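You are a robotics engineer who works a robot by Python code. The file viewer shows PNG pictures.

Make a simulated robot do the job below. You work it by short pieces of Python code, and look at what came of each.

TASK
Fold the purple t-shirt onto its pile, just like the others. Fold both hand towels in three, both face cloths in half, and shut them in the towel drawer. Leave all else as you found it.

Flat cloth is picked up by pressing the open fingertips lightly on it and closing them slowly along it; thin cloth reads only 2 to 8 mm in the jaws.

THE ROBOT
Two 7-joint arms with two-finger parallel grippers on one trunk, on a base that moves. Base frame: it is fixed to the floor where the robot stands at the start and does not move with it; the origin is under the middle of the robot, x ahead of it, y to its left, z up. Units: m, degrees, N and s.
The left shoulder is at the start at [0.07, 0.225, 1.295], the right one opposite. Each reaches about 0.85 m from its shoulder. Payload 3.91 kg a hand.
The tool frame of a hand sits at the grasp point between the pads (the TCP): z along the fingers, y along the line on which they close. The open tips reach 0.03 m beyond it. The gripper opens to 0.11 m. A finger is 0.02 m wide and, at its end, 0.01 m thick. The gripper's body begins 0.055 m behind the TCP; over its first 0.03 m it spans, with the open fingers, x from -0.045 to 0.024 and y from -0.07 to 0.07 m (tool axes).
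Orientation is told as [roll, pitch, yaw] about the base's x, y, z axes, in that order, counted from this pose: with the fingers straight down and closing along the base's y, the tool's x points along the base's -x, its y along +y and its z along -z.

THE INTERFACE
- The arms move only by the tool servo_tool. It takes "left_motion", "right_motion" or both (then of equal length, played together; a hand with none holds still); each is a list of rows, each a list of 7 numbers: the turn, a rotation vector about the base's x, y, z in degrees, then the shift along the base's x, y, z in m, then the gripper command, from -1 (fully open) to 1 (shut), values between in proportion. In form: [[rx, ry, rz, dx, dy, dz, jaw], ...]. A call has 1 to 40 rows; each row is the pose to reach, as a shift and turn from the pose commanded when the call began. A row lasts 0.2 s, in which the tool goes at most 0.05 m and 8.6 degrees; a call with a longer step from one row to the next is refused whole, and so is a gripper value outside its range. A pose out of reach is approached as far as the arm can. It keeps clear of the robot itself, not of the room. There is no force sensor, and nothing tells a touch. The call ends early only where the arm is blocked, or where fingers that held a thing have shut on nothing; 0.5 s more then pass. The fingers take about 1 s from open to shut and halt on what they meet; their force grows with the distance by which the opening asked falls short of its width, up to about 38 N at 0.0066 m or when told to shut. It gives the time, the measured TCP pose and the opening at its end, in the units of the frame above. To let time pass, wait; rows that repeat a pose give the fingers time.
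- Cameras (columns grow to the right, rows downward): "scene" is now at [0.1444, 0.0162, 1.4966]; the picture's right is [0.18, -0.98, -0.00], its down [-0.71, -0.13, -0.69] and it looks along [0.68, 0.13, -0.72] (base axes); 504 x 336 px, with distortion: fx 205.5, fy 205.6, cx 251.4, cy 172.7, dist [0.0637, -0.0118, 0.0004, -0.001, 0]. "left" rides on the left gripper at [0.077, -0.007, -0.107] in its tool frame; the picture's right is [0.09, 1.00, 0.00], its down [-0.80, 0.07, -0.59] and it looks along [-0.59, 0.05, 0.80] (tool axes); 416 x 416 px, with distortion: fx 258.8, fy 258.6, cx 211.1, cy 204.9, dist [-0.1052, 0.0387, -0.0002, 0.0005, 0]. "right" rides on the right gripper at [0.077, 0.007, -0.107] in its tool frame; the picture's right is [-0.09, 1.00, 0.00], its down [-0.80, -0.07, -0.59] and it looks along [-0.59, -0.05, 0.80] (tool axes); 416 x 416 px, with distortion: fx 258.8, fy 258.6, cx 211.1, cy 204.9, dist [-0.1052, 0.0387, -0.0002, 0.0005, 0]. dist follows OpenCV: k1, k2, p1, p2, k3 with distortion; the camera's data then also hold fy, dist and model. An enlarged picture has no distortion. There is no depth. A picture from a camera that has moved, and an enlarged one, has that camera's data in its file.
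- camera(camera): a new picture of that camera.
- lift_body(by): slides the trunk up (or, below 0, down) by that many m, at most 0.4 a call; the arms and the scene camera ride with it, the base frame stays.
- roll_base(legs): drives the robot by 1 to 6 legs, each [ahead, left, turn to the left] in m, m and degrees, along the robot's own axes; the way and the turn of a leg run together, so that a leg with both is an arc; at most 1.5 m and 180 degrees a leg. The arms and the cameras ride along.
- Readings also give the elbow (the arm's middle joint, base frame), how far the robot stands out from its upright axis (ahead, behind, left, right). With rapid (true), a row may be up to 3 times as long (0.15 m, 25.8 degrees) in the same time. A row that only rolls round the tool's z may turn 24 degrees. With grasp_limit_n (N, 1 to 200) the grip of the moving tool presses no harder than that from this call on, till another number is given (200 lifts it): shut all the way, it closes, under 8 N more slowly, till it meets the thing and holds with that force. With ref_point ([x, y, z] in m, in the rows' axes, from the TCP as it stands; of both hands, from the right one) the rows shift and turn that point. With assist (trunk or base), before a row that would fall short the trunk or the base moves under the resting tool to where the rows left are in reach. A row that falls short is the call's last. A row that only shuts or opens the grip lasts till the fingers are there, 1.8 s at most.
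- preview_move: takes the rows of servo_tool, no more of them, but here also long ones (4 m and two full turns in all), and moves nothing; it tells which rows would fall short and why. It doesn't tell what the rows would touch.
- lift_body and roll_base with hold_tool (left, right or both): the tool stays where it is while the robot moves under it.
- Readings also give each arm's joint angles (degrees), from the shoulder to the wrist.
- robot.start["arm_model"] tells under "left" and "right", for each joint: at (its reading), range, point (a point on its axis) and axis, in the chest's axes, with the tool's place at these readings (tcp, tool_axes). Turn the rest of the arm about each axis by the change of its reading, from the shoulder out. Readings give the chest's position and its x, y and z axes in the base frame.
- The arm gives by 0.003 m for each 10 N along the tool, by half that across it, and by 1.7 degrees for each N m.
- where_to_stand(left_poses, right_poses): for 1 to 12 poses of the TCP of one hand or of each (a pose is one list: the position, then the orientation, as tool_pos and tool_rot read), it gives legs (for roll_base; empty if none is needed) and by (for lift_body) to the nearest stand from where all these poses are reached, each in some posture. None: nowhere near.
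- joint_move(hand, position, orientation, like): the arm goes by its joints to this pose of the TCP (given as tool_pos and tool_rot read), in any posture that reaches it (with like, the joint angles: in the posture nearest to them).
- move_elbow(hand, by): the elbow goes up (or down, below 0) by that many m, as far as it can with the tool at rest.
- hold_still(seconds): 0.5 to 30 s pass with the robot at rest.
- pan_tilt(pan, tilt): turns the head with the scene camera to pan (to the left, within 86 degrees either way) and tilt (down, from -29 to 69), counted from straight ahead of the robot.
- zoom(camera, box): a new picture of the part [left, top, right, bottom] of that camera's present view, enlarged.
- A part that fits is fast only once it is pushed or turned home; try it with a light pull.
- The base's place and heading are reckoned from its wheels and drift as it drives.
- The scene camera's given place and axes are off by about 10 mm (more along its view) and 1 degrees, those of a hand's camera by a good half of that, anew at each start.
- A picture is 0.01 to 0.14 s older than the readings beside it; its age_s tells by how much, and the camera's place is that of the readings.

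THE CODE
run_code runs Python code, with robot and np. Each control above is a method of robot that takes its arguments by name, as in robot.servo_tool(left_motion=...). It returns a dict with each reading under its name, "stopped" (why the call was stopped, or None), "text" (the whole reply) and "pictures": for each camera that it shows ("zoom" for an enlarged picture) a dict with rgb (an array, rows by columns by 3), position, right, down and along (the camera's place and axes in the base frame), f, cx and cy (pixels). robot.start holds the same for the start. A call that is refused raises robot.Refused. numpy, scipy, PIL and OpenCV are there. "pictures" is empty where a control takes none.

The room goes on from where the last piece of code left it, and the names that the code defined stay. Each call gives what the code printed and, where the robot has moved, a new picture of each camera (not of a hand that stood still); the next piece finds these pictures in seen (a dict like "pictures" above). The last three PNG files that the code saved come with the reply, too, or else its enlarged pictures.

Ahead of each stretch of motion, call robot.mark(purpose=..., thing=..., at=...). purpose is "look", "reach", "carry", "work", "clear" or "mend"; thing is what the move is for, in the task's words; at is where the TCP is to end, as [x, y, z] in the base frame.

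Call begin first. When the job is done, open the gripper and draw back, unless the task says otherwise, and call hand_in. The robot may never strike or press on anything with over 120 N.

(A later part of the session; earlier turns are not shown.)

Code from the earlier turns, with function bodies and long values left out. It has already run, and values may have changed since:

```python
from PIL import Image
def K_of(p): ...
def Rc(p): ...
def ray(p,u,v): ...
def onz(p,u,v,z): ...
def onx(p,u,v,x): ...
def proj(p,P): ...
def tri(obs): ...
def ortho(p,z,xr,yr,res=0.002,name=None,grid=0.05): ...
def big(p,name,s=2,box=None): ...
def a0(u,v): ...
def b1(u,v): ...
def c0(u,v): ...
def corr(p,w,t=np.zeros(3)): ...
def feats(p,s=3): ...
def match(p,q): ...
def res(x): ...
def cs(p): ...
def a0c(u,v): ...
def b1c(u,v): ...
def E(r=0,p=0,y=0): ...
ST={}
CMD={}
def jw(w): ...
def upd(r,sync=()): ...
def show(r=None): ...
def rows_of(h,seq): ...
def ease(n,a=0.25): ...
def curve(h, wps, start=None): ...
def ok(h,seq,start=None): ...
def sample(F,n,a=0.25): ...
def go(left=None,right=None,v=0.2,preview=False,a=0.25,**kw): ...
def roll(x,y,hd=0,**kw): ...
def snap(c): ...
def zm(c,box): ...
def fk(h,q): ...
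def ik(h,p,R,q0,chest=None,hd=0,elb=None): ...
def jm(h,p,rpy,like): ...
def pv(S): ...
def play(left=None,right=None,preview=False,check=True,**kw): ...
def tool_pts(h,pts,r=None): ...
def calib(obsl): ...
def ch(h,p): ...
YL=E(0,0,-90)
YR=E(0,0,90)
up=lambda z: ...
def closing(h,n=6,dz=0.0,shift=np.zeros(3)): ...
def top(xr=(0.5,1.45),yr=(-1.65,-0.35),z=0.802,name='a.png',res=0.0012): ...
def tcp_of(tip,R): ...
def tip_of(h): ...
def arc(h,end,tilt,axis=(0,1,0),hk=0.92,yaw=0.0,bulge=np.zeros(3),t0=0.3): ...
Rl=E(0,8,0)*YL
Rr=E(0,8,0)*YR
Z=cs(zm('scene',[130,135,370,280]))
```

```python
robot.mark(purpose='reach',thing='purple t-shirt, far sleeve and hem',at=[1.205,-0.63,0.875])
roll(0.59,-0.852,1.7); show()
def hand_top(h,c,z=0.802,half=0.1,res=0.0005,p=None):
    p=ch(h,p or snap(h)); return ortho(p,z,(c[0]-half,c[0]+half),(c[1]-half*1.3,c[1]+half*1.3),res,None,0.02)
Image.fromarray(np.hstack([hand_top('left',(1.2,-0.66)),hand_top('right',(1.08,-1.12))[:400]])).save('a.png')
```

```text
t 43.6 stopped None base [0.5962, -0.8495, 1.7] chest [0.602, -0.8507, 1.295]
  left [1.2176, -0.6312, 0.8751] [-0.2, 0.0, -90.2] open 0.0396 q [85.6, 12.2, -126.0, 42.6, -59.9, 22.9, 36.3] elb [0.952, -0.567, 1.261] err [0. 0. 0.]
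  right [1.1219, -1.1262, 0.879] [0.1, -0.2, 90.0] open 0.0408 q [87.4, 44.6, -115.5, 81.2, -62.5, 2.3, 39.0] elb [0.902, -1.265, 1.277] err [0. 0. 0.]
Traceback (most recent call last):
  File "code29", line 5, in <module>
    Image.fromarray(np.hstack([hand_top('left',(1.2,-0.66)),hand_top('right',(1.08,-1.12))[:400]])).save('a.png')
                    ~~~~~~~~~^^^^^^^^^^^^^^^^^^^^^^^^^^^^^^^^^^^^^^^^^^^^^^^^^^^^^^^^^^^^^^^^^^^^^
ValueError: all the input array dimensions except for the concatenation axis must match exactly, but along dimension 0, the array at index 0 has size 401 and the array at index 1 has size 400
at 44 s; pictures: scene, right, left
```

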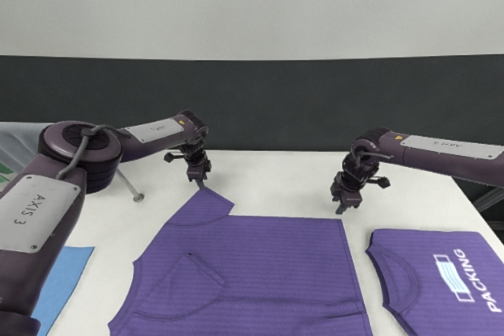

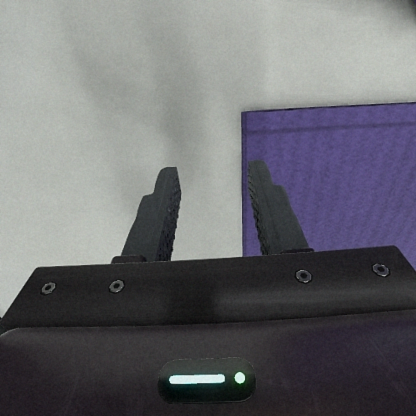

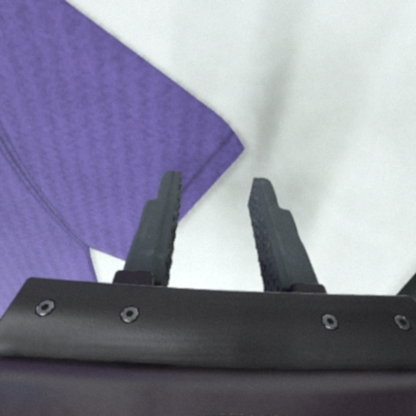

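```python
def stack(ims,name,ax=1):
    n=min(i.shape[1-ax] for i in ims); Image.fromarray(np.concatenate([i[:n] if ax==1 else i[:,:n] for i in ims],ax)).save(name)
L=ch('left',seen['left']);R_=ch('right',seen['right']);S7=cs(seen['scene'])
print(onz(L,244,149,0.802),onz(R_,242,112,0.802), onz(L,89,247,0.802))
print(onz(S7,204,186,0.802),onz(S7,341,219.5,0.802))
ortho(S7,0.804,(0.65,1.3),(-1.25,-0.4),0.0008,'a.png')
go(left=[([1.205,-0.632,0.85],YL,None),([1.205,-0.632,0.83],YL,None)],right=[([1.075,-1.128,0.85],YR,None),([1.075,-1.128,0.83],YR,None)],preview=True)
```

```text
[ 1.2378 -0.6238  0.802 ] [ 1.0998 -1.1508  0.802 ] [ 1.1095 -0.7342  0.802 ]
[ 1.2416 -0.6238  0.802 ] [ 1.1021 -1.1488  0.802 ]
every row is in reach
at 44 s; pictures: scene, a.png
```

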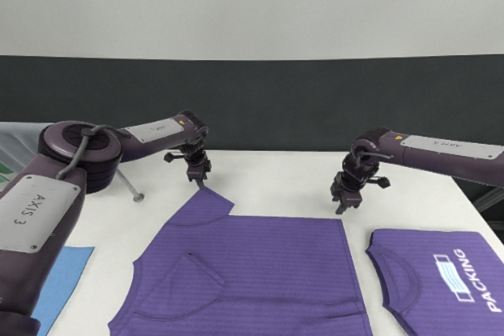

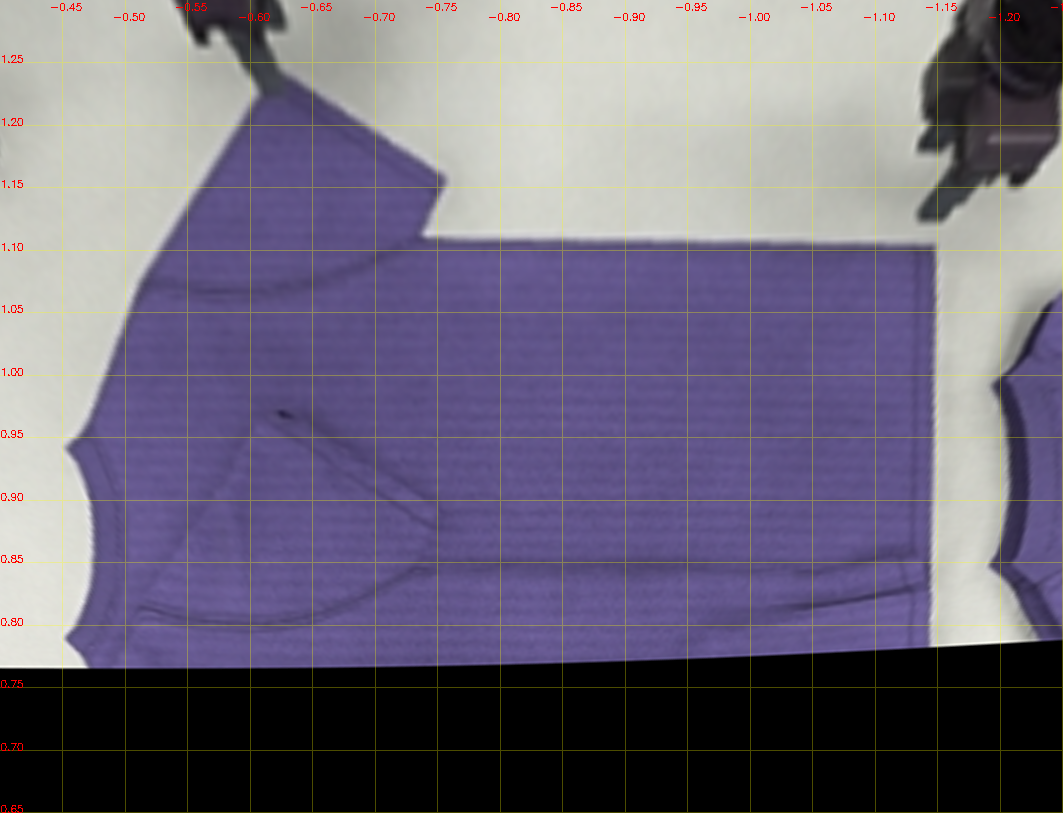

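```python
gL=np.array([1.2105,-0.629,0.8305]);gR=np.array([1.0785,-1.133,0.8305])
robot.mark(purpose='reach',thing='purple t-shirt, far sleeve and hem',at=list(gL))
go(left=[(gL+up(0.015),YL,jw(0.035)),(gL,YL,None)],right=[(gR+up(0.015),YR,jw(0.035)),(gR,YR,None)],v=0.05,a=0.4); show()
robot.mark(purpose='work',thing='purple t-shirt, pinch far side',at=list(gL))
play(left=closing('left',5,0.0005,[-0.0155,0,0]),right=closing('right',5,0.0005,[-0.0155,0,0])); show()
for tl_,tr_ in((-40,-40),(-30,-35),(-20,-35)):
    S=sample({'left':arc('left',[0.829,-0.629,0.822],tl_,hk=0.95,t0=0.1),'right':arc('right',[0.955,-1.133,0.817],tr_,hk=0.95,t0=0.1)},22)
    print(tl_,tr_,pv(S))
```

```text
t 45.6 stopped None base [0.5962, -0.8495, 1.7] chest [0.6004, -0.8509, 1.2953]
  left [1.2109, -0.6291, 0.833] [0.3, 0.0, -90.1] open 0.0347 q [80.0, 10.3, -126.8, 37.4, -56.1, 22.3, 35.7] elb [0.949, -0.577, 1.232] err [ 0.0004 -0.0001  0.0025]
  right [1.0785, -1.1333, 0.8323] [0.2, -0.2, 90.1] open 0.0348 q [81.6, 48.4, -116.4, 85.9, -56.9, -3.2, 39.2] elb [0.886, -1.28, 1.256] err [ 0.     -0.0003  0.0018]
t 47.0 stopped None base [0.5962, -0.8495, 1.7] chest [0.6005, -0.8505, 1.295]
  left [1.1951, -0.6294, 0.8329] [0.5, 0.1, -90.1] open 0.0029 q [81.5, 15.1, -124.2, 46.5, -56.0, 17.0, 37.8] elb [0.946, -0.553, 1.241] err [ 0.0001 -0.0004  0.0019]
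  right [1.0638, -1.132, 0.8325] [-0.3, 0.2, 90.2] open 0.0021 q [81.5, 50.5, -116.5, 89.9, -56.7, -5.8, 40.4] elb [0.878, -1.288, 1.256] err [0.0008 0.001  0.0015]
-40 -40 left hand would fall short: row 13, 14, 15, 16, 17, 18, 19, 20, 21, 22 (row 13: joint 4 at its end (1 is at the shoulder); short by 0.01 m and 1.0 degrees; another posture of the arm reaches the last pose; with assist the robot looks for a place from which the rows are in reach)
-30 -35 left hand would fall short: row 14, 15, 16, 17, 18, 19, 20, 21, 22 (row 14: joint 4 at its end (1 is at the shoulder); short by 0.021 m and 2.0 degrees; another posture of the arm reaches the last pose; with assist the robot looks for a place from which the rows are in reach)
-20 -35 left hand would fall short: row 15, 16, 17, 18 (row 15: joint 4, 5 at its end (1 is at the shoulder); short by 0.011 m and 1.0 degrees; another posture of the arm reaches the last pose; with assist the robot looks for a place from which the rows are in reach)
at 47 s; pictures: scene, right, left
```

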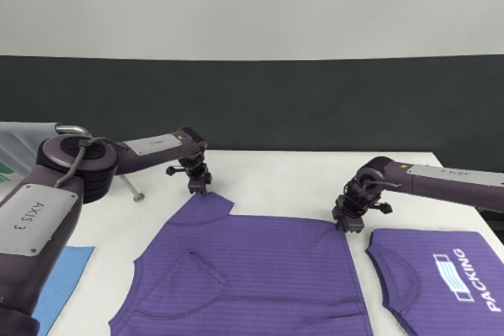

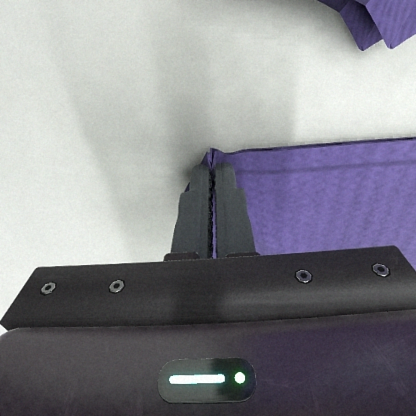

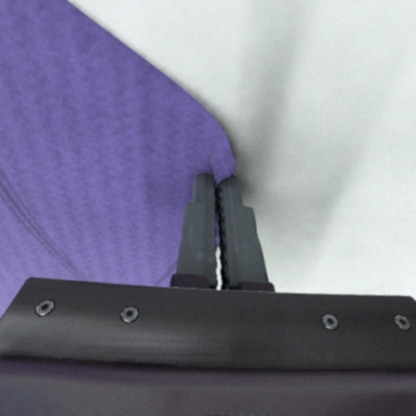

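```python
for tl_,hk,t0 in((-30,0.8,0.55),(-30,0.7,0.55),(-25,0.8,0.65),(-35,0.7,0.65),(-20,0.85,0.6)):
    S=sample({'left':arc('left',[0.829,-0.629,0.822],tl_,hk=hk,t0=t0),'right':arc('right',[0.955,-1.133,0.817],-35,hk=0.9,t0=0.1)},24)
    print(tl_,hk,t0,len(S['left']),pv(S))
```

```text
-30 0.8 0.55 24 left hand would fall short: row 18, 19, 20, 21 (row 18: joint 4 at its end (1 is at the shoulder); short by 0.026 m and 5.0 degrees; another posture of the arm reaches the last pose; with assist the robot looks for a place from which the rows are in reach)
-30 0.7 0.55 24 left hand would fall short: row 18, 19 (row 18: joint 4 at its end (1 is at the shoulder); short by 0.008 m and 2.0 degrees; another posture of the arm reaches the last pose; with assist the robot looks for a place from which the rows are in reach)
-25 0.8 0.65 24 left hand would fall short: row 19 (row 19: joint 4 at its end (1 is at the shoulder); short by 0.007 m and 1.0 degrees; another posture of the arm reaches the last pose; with assist the robot looks for a place from which the rows are in reach)
-35 0.7 0.65 24 left hand would fall short: row 19, 20, 21 (row 19: joint 4 at its end (1 is at the shoulder); short by 0.025 m and 7.0 degrees; another posture of the arm reaches the last pose; with assist the robot looks for a place from which the rows are in reach)
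-20 0.85 0.6 24 every row is in reach
at 47 s; pictures: scene
```

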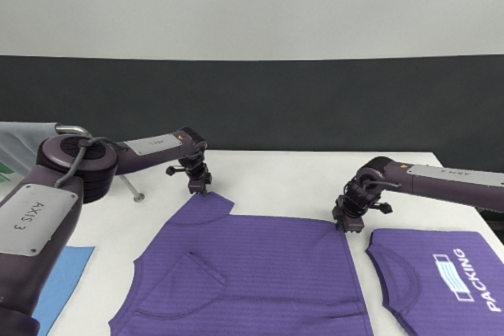

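```python
robot.mark(purpose='work',thing='purple t-shirt, fold far side in',at=[0.819,-0.629,0.85])
S=sample({'left':arc('left',[0.829,-0.629,0.822],-20,hk=0.85,t0=0.6),'right':arc('right',[0.955,-1.133,0.817],-35,hk=0.9,t0=0.1)},21)
play(**S); upd(robot.pan_tilt(pan=0,tilt=60)); show(); S8=top((0.65,1.2),(-1.25,-0.4),0.806,res=0.0008)
```

```text
t 53.7 stopped None base [0.5962, -0.8495, 1.7] chest [0.5977, -0.8502, 1.295]
  left [0.8197, -0.63, 0.8506] [20.0, -0.1, -89.8] open 0.0027 q [52.2, 76.2, -123.9, 137.6, 2.1, -58.7, 4.6] elb [0.714, -0.334, 1.233] err [ 0.001  -0.001   0.0004]
  right [0.9375, -1.1326, 0.8419] [-34.9, 0.0, 90.0] open 0.0021 q [53.5, 81.2, -121.0, 125.6, 17.0, -43.8, -5.8] elb [0.724, -1.366, 1.25] err [-0.0003  0.0004  0.0003]
at 54 s; pictures: scene, right, left, a.png
```

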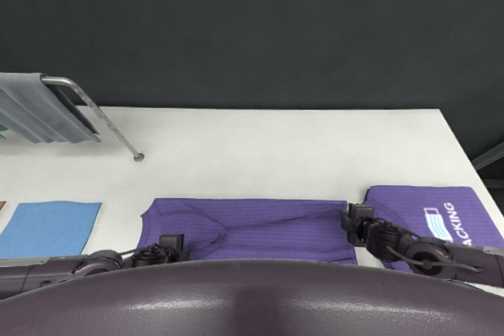

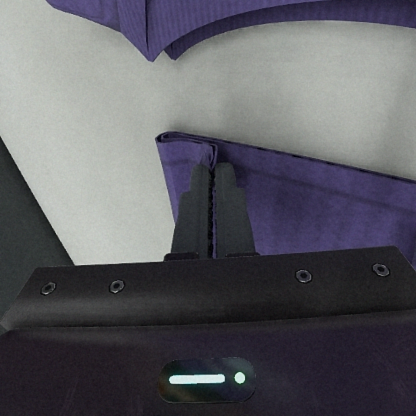

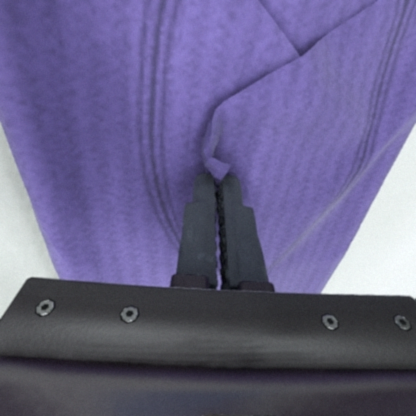

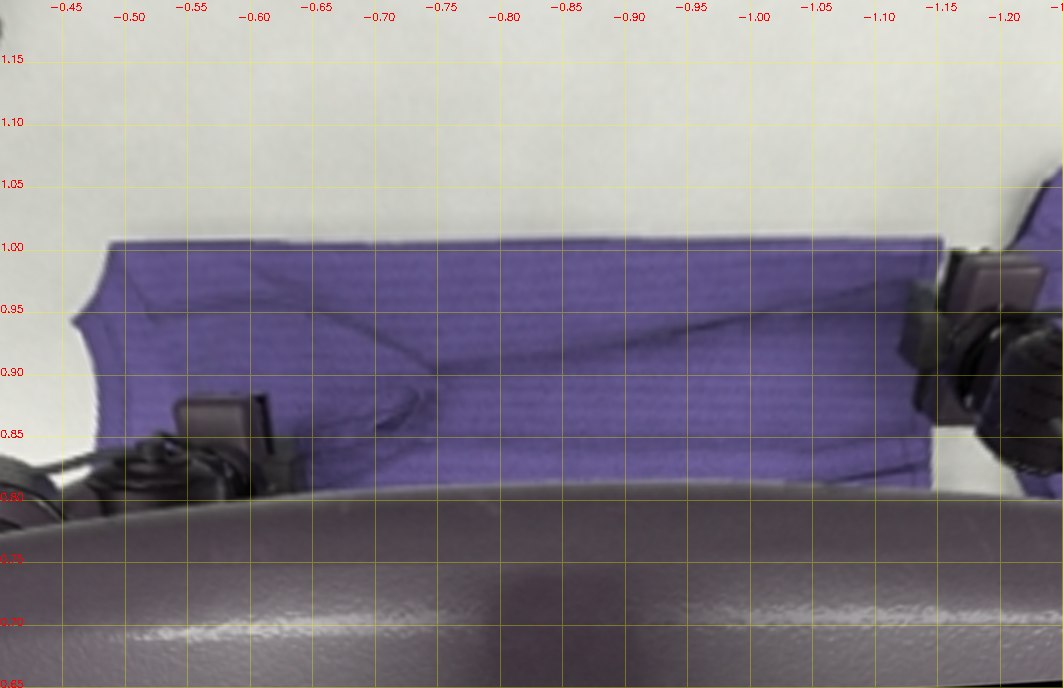

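```python
big(zm('scene',[135,185,270,275]),'a.png',2); big(zm('scene',[240,185,375,275]),'b.png',2)
```

```text
at 54 s; pictures: a.png, b.png
```

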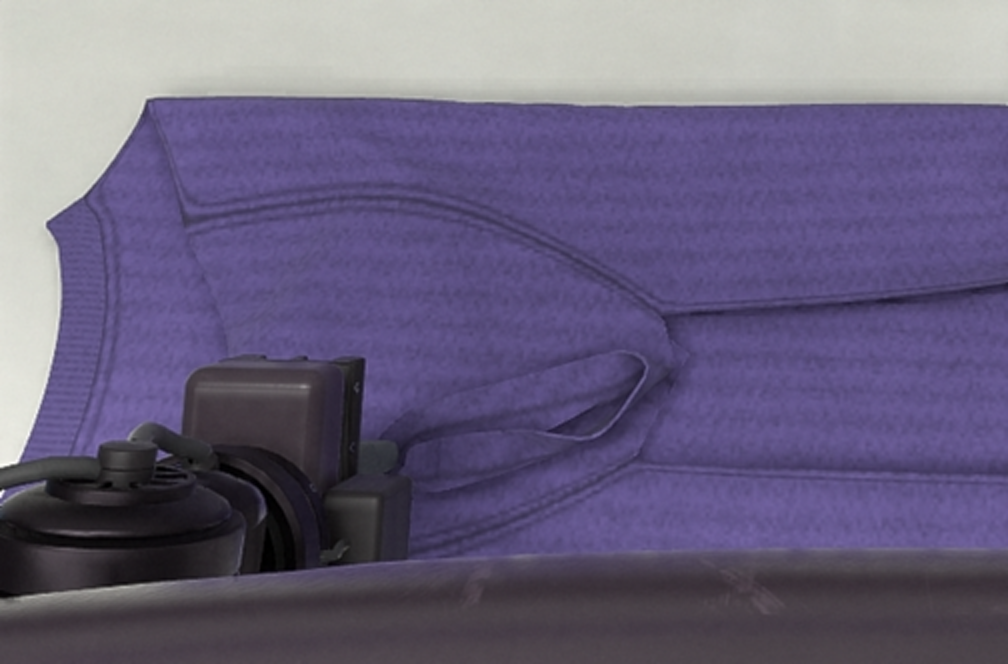

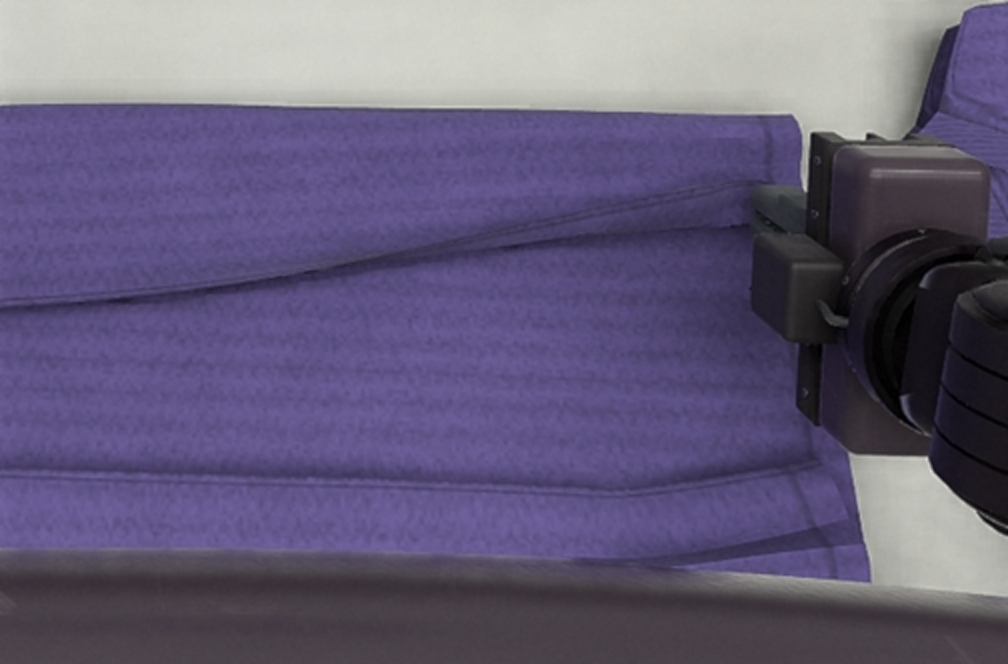

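```python
def T(tip,pitch,Y,j=None,roll_=0):
    R=E(roll_,pitch,0)*Y; return (tcp_of(tip,R),R,j)
robot.mark(purpose='clear',thing='purple t-shirt, far flap',at=[0.77,-0.629,0.875])
go(left=[T([0.82,-0.629,0.822],-8,YL,jw(0.04)),T([0.775,-0.629,0.819],0,YL),T([0.765,-0.62,0.85],0,YL)],
   right=[T([0.945,-1.133,0.820],-15,YR,jw(0.04)),T([0.905,-1.133,0.819],-5,YR),T([0.895,-1.135,0.85],0,YR)],v=0.07); show()
big(zm('scene',[135,180,375,275]),'a.png',2)
```

```text
t 56.9 stopped None base [0.5962, -0.8495, 1.7] chest [0.5982, -0.8502, 1.295]
  left [0.7655, -0.6205, 0.8807] [0.2, -0.1, -90.0] open 0.0405 q [56.3, 74.0, -106.5, 142.6, -62.4, -43.6, 57.3] elb [0.732, -0.338, 1.234] err [ 0.0005 -0.0005  0.0007]
  right [0.8948, -1.1346, 0.8806] [-0.1, 0.0, 90.1] open 0.0401 q [68.9, 77.8, -102.9, 126.7, -64.3, -23.2, 45.6] elb [0.755, -1.36, 1.261] err [-0.0002  0.0004  0.0006]
at 57 s; pictures: scene, right, left, a.png
```

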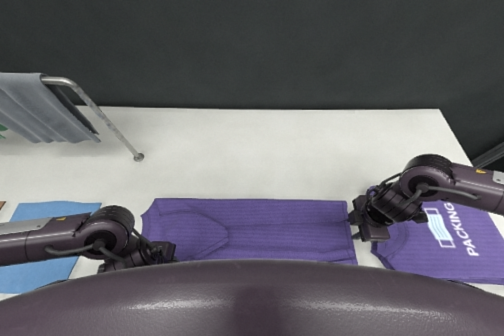

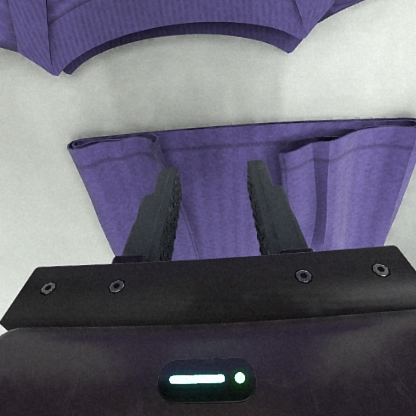

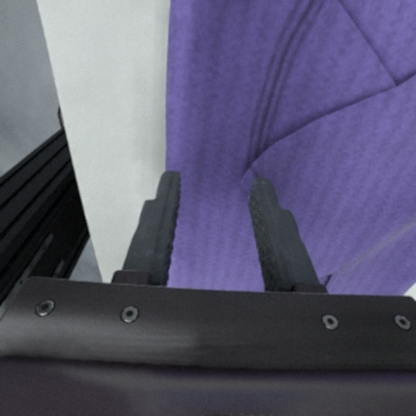

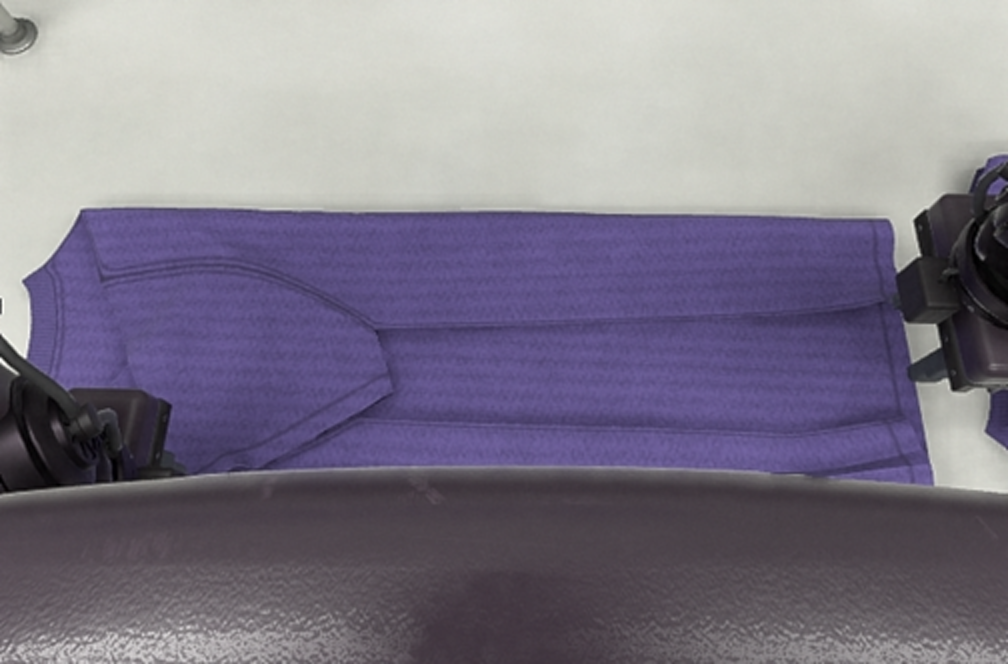

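```python
ZRh=zm('right',[50,90,210,250])
robot.mark(purpose='reach',thing='purple t-shirt, hem corners',at=[0.895,-1.135,0.88])
roll(0.46,-0.99,1.7,hold_tool='right'); show()
S9=top((0.65,1.2),(-1.62,-0.4),0.806,res=0.001)
Image.fromarray(ZRh['rgb']).save('b.png')
```

```text
t 61.3 stopped None base [0.4574, -0.9912, 1.7] chest [0.4596, -0.9899, 1.2946]
  left [0.6241, -0.7596, 0.8799] [0.2, -0.1, -89.5] open 0.0405 q [56.3, 73.9, -106.5, 142.6, -62.5, -43.8, 57.4] elb [0.589, -0.478, 1.234] err [0. 0. 0.]
  right [0.8927, -1.1308, 0.8806] [-0.1, 0.1, 90.5] open 0.0401 q [74.3, 39.5, -98.1, 99.7, -73.8, -15.2, 60.3] elb [0.773, -1.381, 1.226] err [0. 0. 0.]
at 61 s; pictures: scene, right, left, a.png, b.png
```

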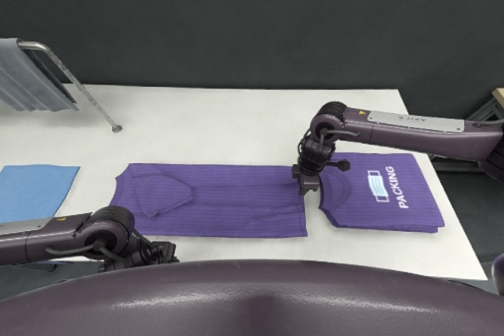

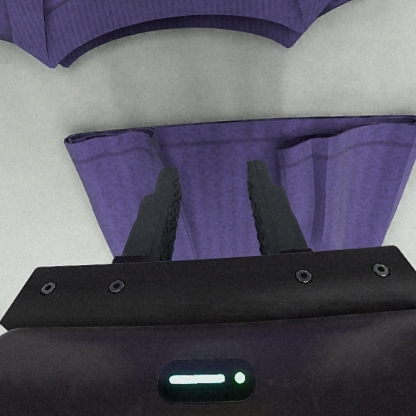

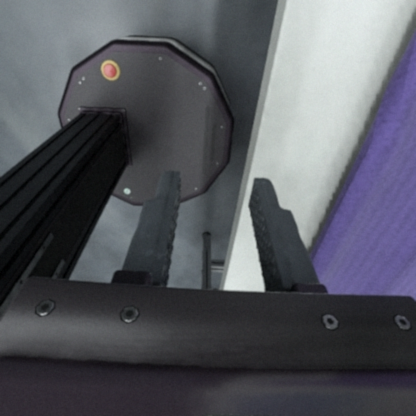

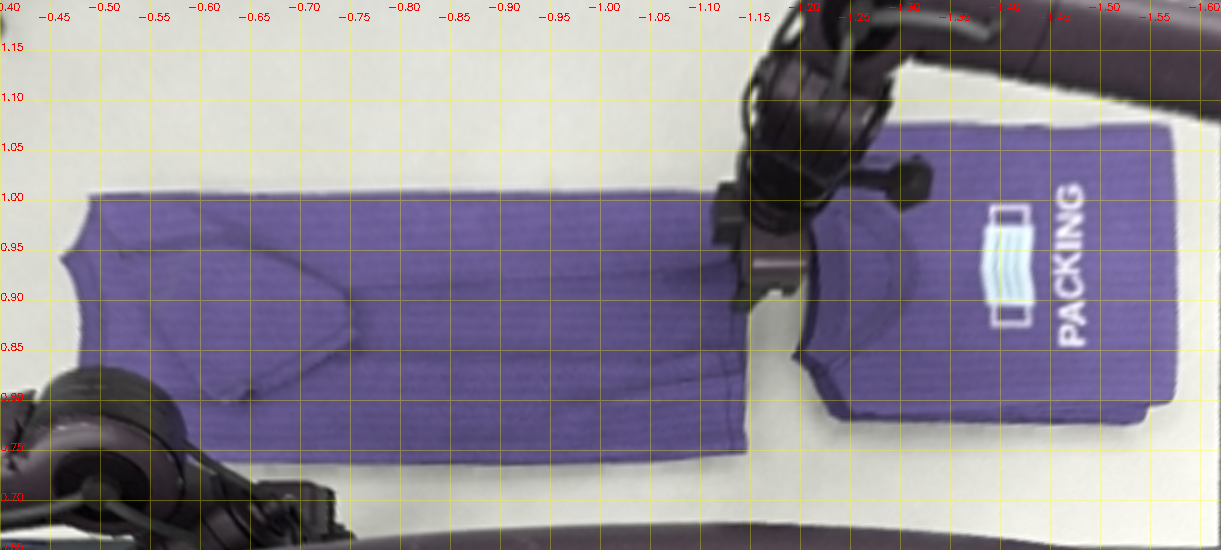

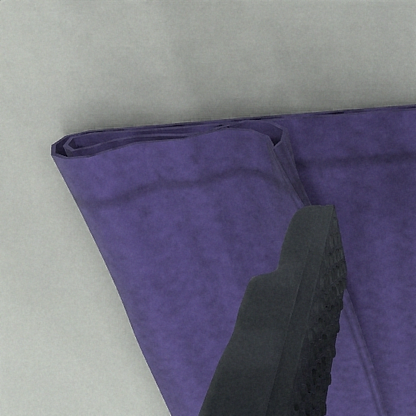

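```python
Y180=E(0,0,-179.9);Y0=E(0,0,0)
gL=np.array([0.98,-1.124,0.835]);gR=np.array([0.775,-1.122,0.835])
wl=[([0.85,-0.88,0.90],E(0,0,-130),None),(gL+[0,0.02,0.035],Y180,None),(gL+up(0.018),Y180,None)]
wr=[(gR+up(0.04),Y0,None),(gR+up(0.018),Y0,None)]
go(left=wl+[(gL,None,None)],right=wr+[(gR,None,None)],preview=True)
print(ik('left',gL,Y180,[80,20,-110,50,-60,20,-50],hd=1.7)); print(ik('right',gR,Y0,ST['right_joint angles'],hd=1.7))
print(onz(ch('right',seen['right']),66,141,0.806),onz(ch('right',seen['right']),240,121,0.803))
```

```text
left hand would fall short: row 14, 15, 16, 17 (row 14: the arm would meet the robot's body; short by 0.027 m and 6.0 degrees; no clear posture reaches the last pose from here; it does with the base 0.0 m ahead and -0.1 to the left; it does with the tool turned by [-30.0, 0.0, 0.0] degrees about the base axes; with assist the robot looks for a place from which the rows are in reach)
(array([  43.949 ,  -23.    ,  -33.9716,   31.947 ,  -36.2936,  -74.7151, -106.5215]), 8.9962789452387, array([ 0.7236, -0.8841,  1.1114]))
(array([ 56.7478,  43.7082, -93.8397, 113.1919, -73.3548, -32.1844, 157.174 ]), 0.00579501467987793, array([ 0.7303, -1.3994,  1.1682]))
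[ 1.0038 -1.1469  0.806 ] [ 0.8723 -1.1492  0.803 ]
at 61 s; pictures: scene
```

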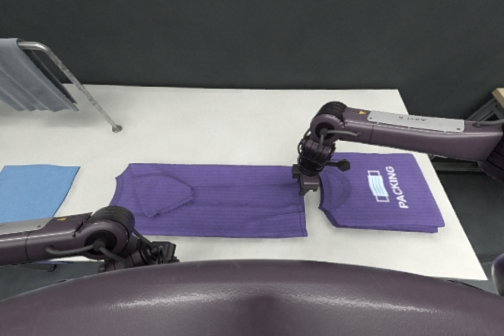

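```python
def remap(w,base):
    bx,by,bh=ST['robot x, y, heading']; D=E(0,0,bh-base[2])
    return [(D.apply(np.array(p,float)-[base[0],base[1],0])+[bx,by,0]-up(base[3] if len(base)>3 else 0),D*R,j) for p,R,j in w]
def pvw(left=None,right=None):
    W={h:w for h,w in(('left',left),('right',right)) if w is not None}
    return robot.preview_move(**{h+'_motion':rows_of(h,[(p,R,0) for p,R,j in w]) for h,w in W.items()})['text'][:230]
def at(x,y,z,Y,rl=0): R=E(rl,0,0)*Y; return (tcp_of([x,y,z],R),R,None)
cur=lambda h:[(*CMD[h],None)]
for bx,hd,dy in((0.46,0,-0.02),(0.5,0,-0.04),(0.46,-15,-0.12),(0.46,-15,-0.17),(0.5,-15,-0.15),(0.44,-30,-0.25),(0.44,-30,-0.30),(0.48,-30,-0.28)):
    b=(bx,-1.123-dy,hd)
    seq=[(-1.123,0.84,0),(-1.123,0.805,0),(-1.04,0.96,0),(-0.98,0.9,-10),(-0.94,0.83,-20)]
    wl=remap([at(0.95,-0.9,0.87,E(0,0,-130))]+[at(0.98,y,z,Y180,r_) for y,z,r_ in seq],b)
    wr=remap([at(0.775,-1.15,0.87,E(0,0,45))]+[at(0.775,y,z,Y0,r_) for y,z,r_ in seq],b)
    print(b,pvw(wl,wr))
```

```text
(0.46, -1.103, 0) right hand would fall short: row 2, 4, 5, 6 (row 2: joint 5, 7 at its end (1 is at the shoulder); short by 0.003 m and 3.0 degrees; no clear posture reaches the last pose from here; it does with the base -0.141 m ahead and 0.141 t
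(0.5, -1.083, 0) right hand would fall short: row 2, 4, 5, 6 (row 2: joint 5, 7 at its end (1 is at the shoulder); short by 0.007 m and 9.0 degrees; no clear posture reaches the last pose from here; it does with the base -0.141 m ahead and 0.141 t
(0.46, -1.0030000000000001, -15) right hand would fall short: row 4, 5, 6 (row 4: joint 5, 7 at its end (1 is at the shoulder); short by 0.056 m and 0.0 degrees; no clear posture reaches the last pose from here; it does with the base 0.0 m ahead and 0.1 to the le
(0.46, -0.953, -15) right hand would fall short: row 4, 5, 6 (row 4: joint 5, 7 at its end (1 is at the shoulder); short by 0.02 m and 0.0 degrees; another posture of the arm reaches the last pose; with assist the robot looks for a place from which t
(0.5, -0.973, -15) right hand would fall short: row 4, 5, 6 (row 4: joint 5, 7 at its end (1 is at the shoulder); short by 0.078 m and 0.0 degrees; another posture of the arm reaches the last pose; with assist the robot looks for a place from which 
(0.44, -0.873, -30) right hand would fall short: row 6 (row 6: the arm would meet the robot's body; short by 0.041 m and 5.0 degrees; the last pose is in reach with the trunk moved by -0.6 m; with assist the robot looks for a place from which the row
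(0.44, -0.823, -30) left hand would fall short: row 2, 3 (row 2: joint 3 at its end (1 is at the shoulder); short by 0.006 m and 1.0 degrees; another posture of the arm reaches the last pose; with assist the robot looks for a place from which the row
(0.48, -0.843, -30) right hand would fall short: row 6 (row 6: the arm would meet the robot's body; short by 0.011 m and 1.0 degrees; another posture of the arm reaches the last pose; with assist the robot looks for a place from which the rows are in
at 61 s; pictures: scene
```

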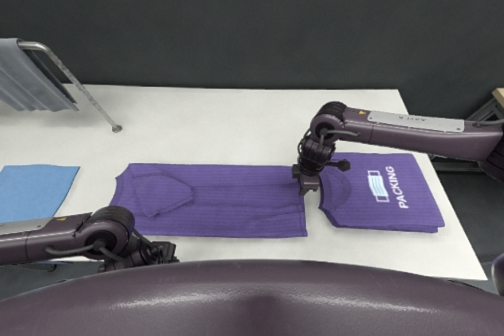

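```python
for bx,hd,dy in((0.48,-30,-0.29),(0.5,-30,-0.30),(0.48,-40,-0.33),(0.5,-40,-0.35),(0.52,-40,-0.37),(0.52,-45,-0.39),(0.54,-50,-0.42)):
  for tl_ in (-10,-20):
    b=(bx,-1.123-dy,hd)
    seq=[(-1.123,0.84,0),(-1.123,0.805,0),(-1.05,0.96,0),(-0.99,0.9,tl_/2),(-0.96,0.83,tl_)]
    wl=remap([at(0.95,-0.9,0.87,E(0,0,-130))]+[at(0.98,y,z,Y180,r_) for y,z,r_ in seq],b)
    wr=remap([at(0.775,-1.15,0.87,E(0,0,45))]+[at(0.775,y,z,Y0,r_) for y,z,r_ in seq],b)
    print(b,tl_,pvw(wl,wr)[:150])
```

```text
(0.48, -0.833, -30) -10 every row is in reach
(0.48, -0.833, -30) -20 every row is in reach
(0.5, -0.823, -30) -10 every row is in reach
(0.5, -0.823, -30) -20 every row is in reach
(0.48, -0.7929999999999999, -40) -10 every row is in reach
(0.48, -0.7929999999999999, -40) -20 every row is in reach
(0.5, -0.773, -40) -10 every row is in reach
(0.5, -0.773, -40) -20 every row is in reach
(0.52, -0.753, -40) -10 every row is in reach
(0.52, -0.753, -40) -20 every row is in reach
(0.52, -0.733, -45) -10 every row is in reach
(0.52, -0.733, -45) -20 every row is in reach
(0.54, -0.7030000000000001, -50) -10 every row is in reach
(0.54, -0.7030000000000001, -50) -20 every row is in reach
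at 61 s; pictures: scene
```

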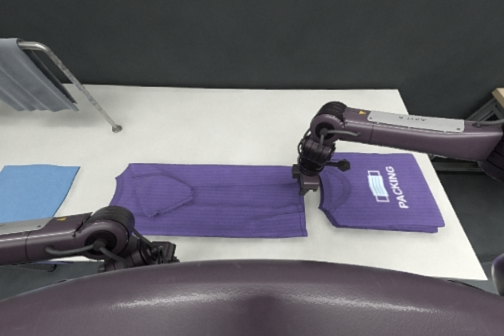

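```python
robot.mark(purpose='reach',thing='purple t-shirt, hem corners',at=[0.775,-1.122,0.853])
roll(0.50,-0.80,-36,hold_tool='right'); show()
wl=[([0.92,-0.90,0.885],E(0,0,-155),None),(gL+[0,0.02,0.035],Y180,None),(gL+up(0.02),Y180,None)]
wr=[(gR+up(0.04),Y0,None),(gR+up(0.02),Y0,None)]
go(left=wl,right=wr,v=0.16); show()
stack([hand_top('left',(0.97,-1.12),0.806),hand_top('right',(0.79,-1.12),0.806)],'a.png')
```

```text
t 67.2 stopped None base [0.4944, -0.8037, -35.2] chest [0.5013, -0.8028, 1.2946]
  left [0.7712, -0.7204, 0.8799] [0.2, -0.1, -127.1] open 0.0405 q [56.2, 73.8, -106.6, 142.7, -62.5, -43.9, 57.5] elb [0.915, -0.476, 1.233] err [0. 0. 0.]
  right [0.8936, -1.1322, 0.8804] [-0.2, 0.2, 90.6] open 0.0401 q [78.6, 12.0, -101.7, 69.4, -72.7, -6.0, 21.6] elb [0.635, -1.229, 1.232] err [0. 0. 0.]
t 71.5 stopped None base [0.4944, -0.8038, -35.2] chest [0.5011, -0.8056, 1.2947]
  left [0.979, -1.1247, 0.8553] [-0.2, 0.0, -179.8] open 0.0405 q [76.3, -6.1, -107.2, 33.9, -69.9, 4.7, -11.3] elb [0.888, -0.867, 1.219] err [-0.001  -0.0007  0.0003]
  right [0.7741, -1.123, 0.8551] [0.0, 0.2, -0.1] open 0.0401 q [74.6, 29.7, -104.1, 97.7, -70.2, -16.3, 121.5] elb [0.557, -1.283, 1.218] err [-0.0009 -0.001   0.0001]
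at 72 s; pictures: scene, right, left, a.png
```

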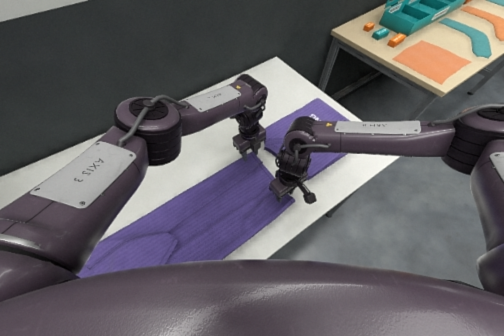

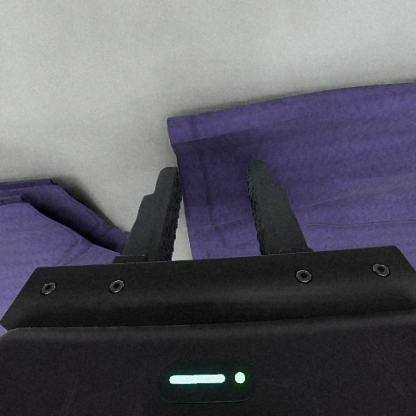

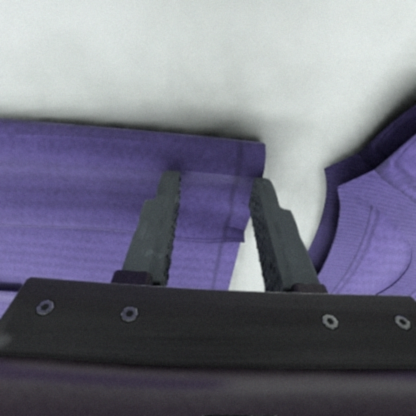

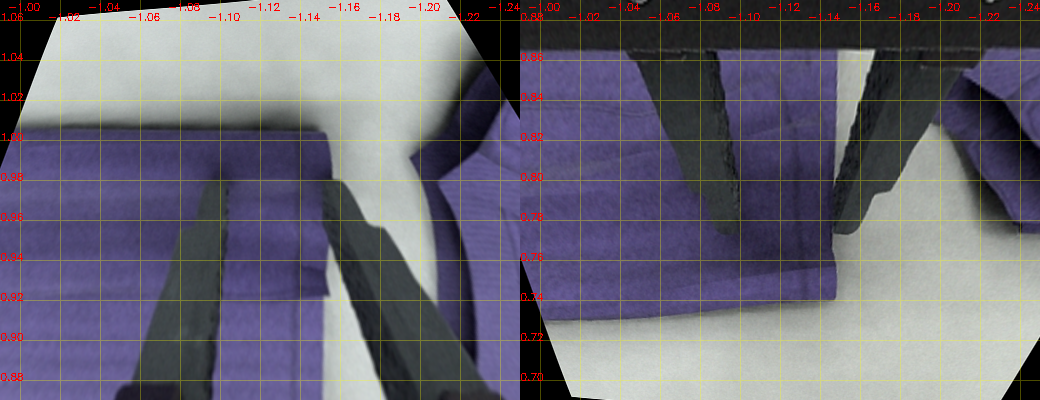

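```python
gL=np.array([0.979,-1.128,0.8325]);gR=np.array([0.769,-1.121,0.8325])
go(left=[(gL+up(0.012),Y180,None),(gL,None,None)],right=[(gR+up(0.012),Y0,None),(gR,None,None)],v=0.035,a=0.4); show()
robot.mark(purpose='work',thing='purple t-shirt, pinch the hem',at=list(gR))
play(left=closing('left',6,0.0005,[0,0.016,0]),right=closing('right',6,0.0005,[0,0.016,0])); show()
stack([zm('left',[150,110,290,250])['rgb'],zm('right',[140,90,280,230])['rgb']],'a.png')
```

```text
t 72.6 stopped None base [0.4944, -0.8038, -35.2] chest [0.4993, -0.8047, 1.2949]
  left [0.9787, -1.1293, 0.8355] [-0.2, 0.1, -179.7] open 0.0404 q [73.1, -12.2, -110.8, 22.3, -67.9, 8.7, -15.0] elb [0.86, -0.885, 1.204] err [-0.0003 -0.0013  0.003 ]
  right [0.7673, -1.1216, 0.8351] [-0.1, 0.2, -0.1] open 0.0401 q [73.1, 29.3, -106.3, 96.3, -67.1, -17.4, 120.2] elb [0.557, -1.281, 1.211] err [-0.0017 -0.0006  0.0026]
t 74.2 stopped None base [0.4944, -0.8038, -35.2] chest [0.5002, -0.8051, 1.2946]
  left [0.9783, -1.113, 0.8352] [0.5, 0.0, 180.0] open 0.0039 q [74.3, -3.2, -106.7, 37.3, -67.3, 2.5, -11.2] elb [0.896, -0.854, 1.208] err [-0.0007 -0.001   0.0022]
  right [0.7687, -1.1064, 0.8354] [-0.4, 0.1, -0.1] open 0.0081 q [72.6, 27.6, -105.9, 97.0, -68.0, -18.6, 122.7] elb [0.564, -1.276, 1.207] err [-0.0003 -0.0014  0.0024]
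at 74 s; pictures: scene, right, left, a.png
```

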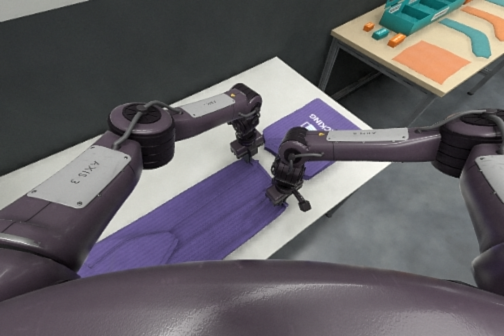

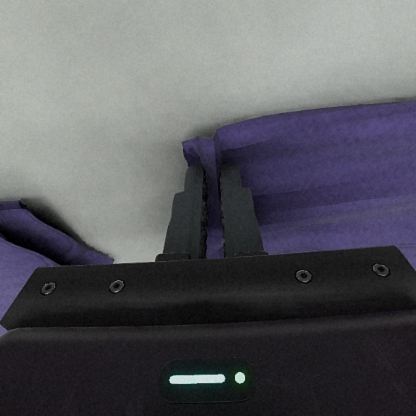

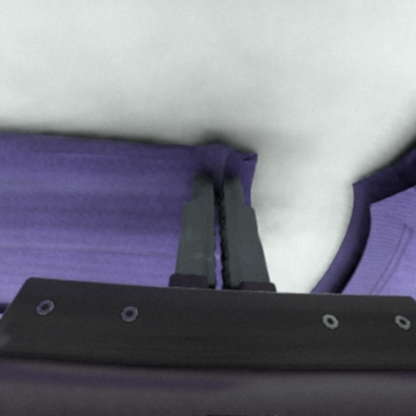

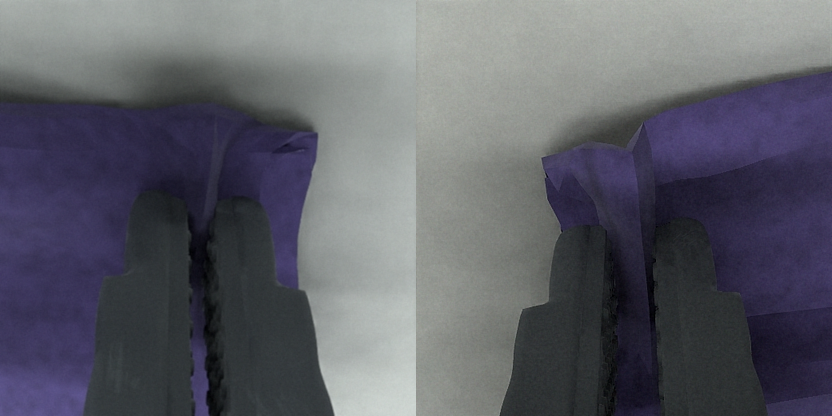

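```python
pl=CMD['left'][0].copy();pr=CMD['right'][0].copy()
robot.mark(purpose='work',thing='purple t-shirt, fold hem up to the collar',at=[0.769,-0.554,0.853])
go(left=[(pl+[0,0.012,0.05],None,None),(pl+[0,0.075,0.15],None,None)],right=[(pr+[0,0.012,0.05],None,None),(pr+[0,0.075,0.15],None,None)],v=0.12); show()
big(zm('scene',[130,110,340,270]),'a.png',2)
```

```text
t 77.0 stopped None base [0.4944, -0.8038, -35.2] chest [0.5015, -0.8047, 1.2947]
  left [0.9784, -1.0377, 0.9828] [0.3, -0.1, -179.9] open 0.0036 q [100.3, 19.0, -114.4, 83.1, -69.9, 11.9, 9.7] elb [0.964, -0.76, 1.339] err [-0.0006 -0.0007 -0.0002]
  right [0.7682, -1.0305, 0.9836] [-0.2, 0.2, 0.0] open 0.0081 q [100.1, 17.9, -109.0, 116.4, -71.9, 1.5, 151.7] elb [0.614, -1.253, 1.34] err [-0.0008 -0.0005  0.0006]
at 77 s; pictures: scene, right, left, a.png
```

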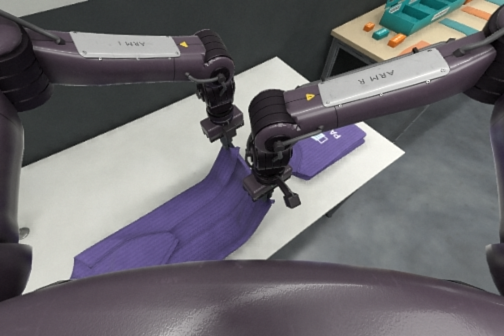

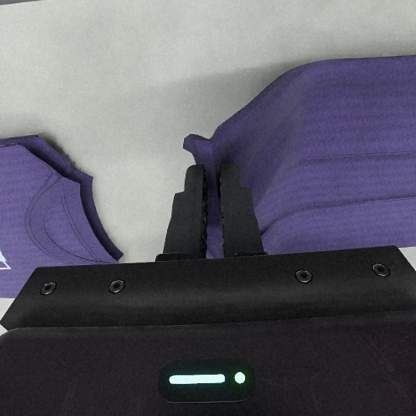

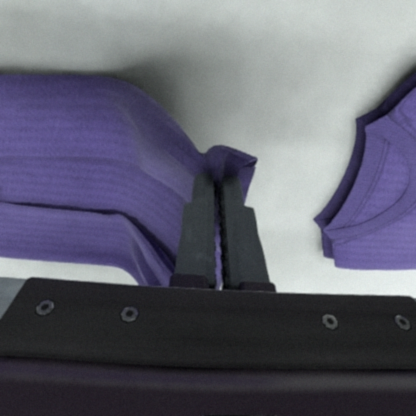

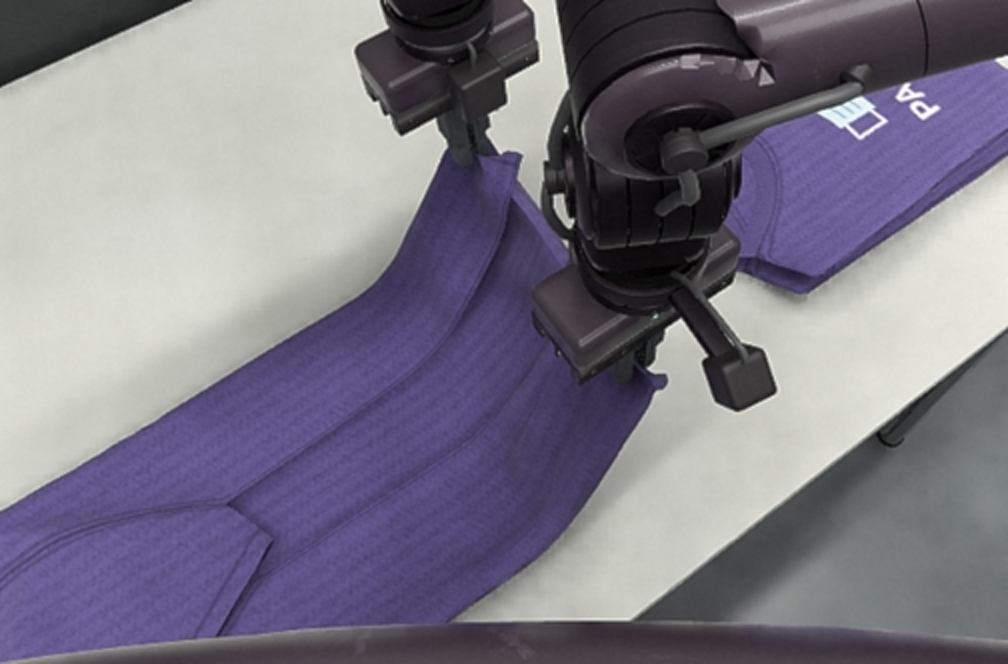

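```python
roll(0.4944,-0.8038+0.375,-35.2); show()
big(zm('scene',[150,100,400,270]),'a.png',2)
```

```text
t 80.3 stopped None base [0.4925, -0.4263, -35.4] chest [0.4954, -0.4308, 1.2948]
  left [0.9725, -0.6636, 0.9831] [0.4, 0.0, -179.9] open 0.0036 q [100.3, 19.1, -114.3, 83.2, -69.9, 11.8, 9.8] elb [0.958, -0.386, 1.339] err [0. 0. 0.]
  right [0.7625, -0.6567, 0.9837] [-0.2, 0.1, 0.0] open 0.0081 q [100.1, 17.9, -109.0, 116.4, -71.9, 1.4, 151.6] elb [0.608, -0.88, 1.339] err [0. 0. 0.]
at 80 s; pictures: scene, right, left, a.png
```

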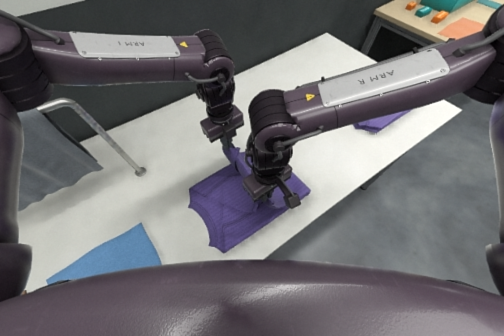

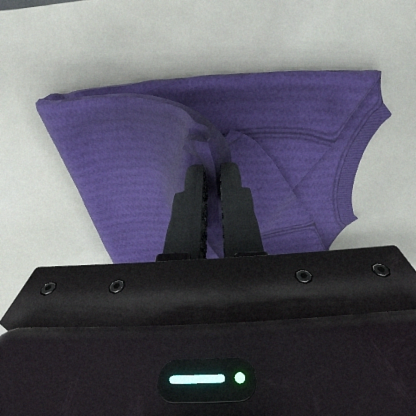

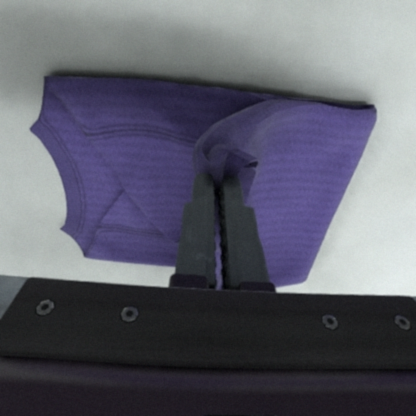

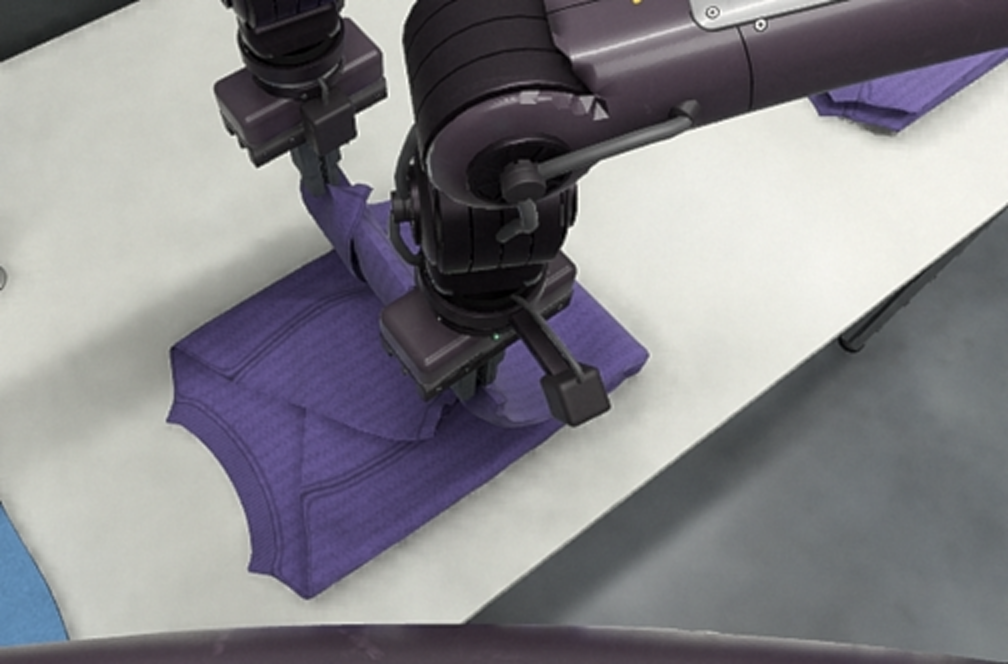

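```python
L=ch('left',seen['left']);R_=ch('right',seen['right'])
print('far: sh',onz(L,45,77,0.806),'col',onz(L,30,130,0.803),'fold',onz(L,377,108,0.812),'near col',onz(L,60,229,0.803),'near fold',onz(L,306,281,0.812))
print('near: sh',onz(R_,381,71,0.806),'col',onz(R_,391,114,0.803),'fold',onz(R_,36,102,0.812),'far col',onz(R_,357,218,0.803))
stack([ortho(L,0.806,(0.68,1.06),(-0.92,-0.42),0.001),ortho(R_,0.806,(0.68,1.06),(-0.92,-0.42),0.001)],'a.png')
```

```text
far: sh [ 0.9965 -0.4973  0.806 ] col [ 0.9384 -0.4636  0.803 ] fold [ 1.     -0.8366  0.812 ] near col [ 0.7889 -0.4615  0.803 ] near fold [ 0.712  -0.8525  0.812 ]
near: sh [ 0.7348 -0.482   0.806 ] col [ 0.7814 -0.4561  0.803 ] fold [ 0.7323 -0.8463  0.812 ] far col [ 0.9332 -0.4595  0.803 ]
at 80 s; pictures: a.png
```

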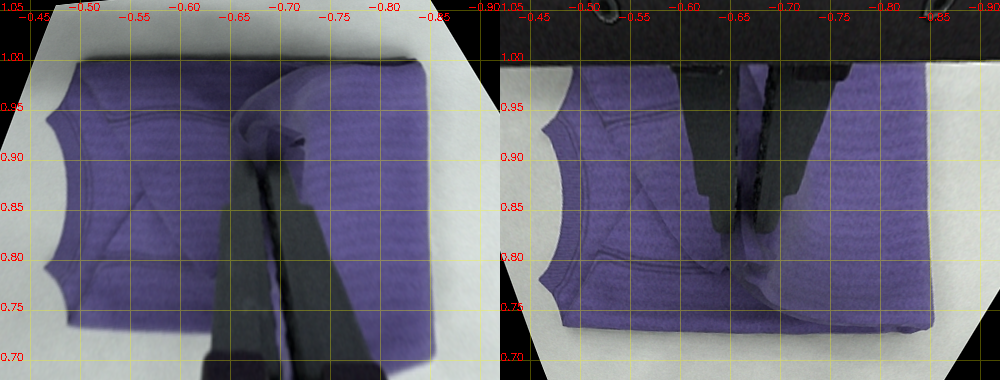

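```python
wl=[at(0.9725,-0.61,0.905,Y180,-8),at(0.9725,-0.570,0.85,Y180,-15),at(0.9725,-0.558,0.826,Y180,-18)]
wr=[at(0.7625,-0.603,0.905,Y0,-8),at(0.7625,-0.563,0.85,Y0,-15),at(0.7625,-0.551,0.826,Y0,-18)]
try:
    go(left=wl,right=wr,v=0.1); show()
    L=ch('left',snap('left'));R_=ch('right',snap('right'))
    stack([ortho(L,0.81,(0.68,1.06),(-0.92,-0.42),0.001),ortho(R_,0.81,(0.68,1.06),(-0.92,-0.42),0.001)],'a.png')
except RuntimeError as e: print(e)
```

```text
t 83.6 stopped None base [0.4925, -0.4263, -35.4] chest [0.4959, -0.4294, 1.2948]
  left [0.9727, -0.5485, 0.8545] [17.8, -0.2, -180.0] open 0.0036 q [86.6, 49.0, -123.2, 102.4, -37.2, -8.0, -6.1] elb [0.9729, -0.231, 1.2721] err [ 0.0002  0.0002 -0.    ]
  right [0.7619, -0.543, 0.854] [-17.8, 0.0, 0.1] open 0.0079 q [79.3, -20.0, -119.7, 88.9, -81.4, -14.3, 167.5] elb [0.705, -0.712, 1.234] err [-0.0006 -0.0013 -0.0005]
at 84 s; pictures: scene, right, left, a.png
```

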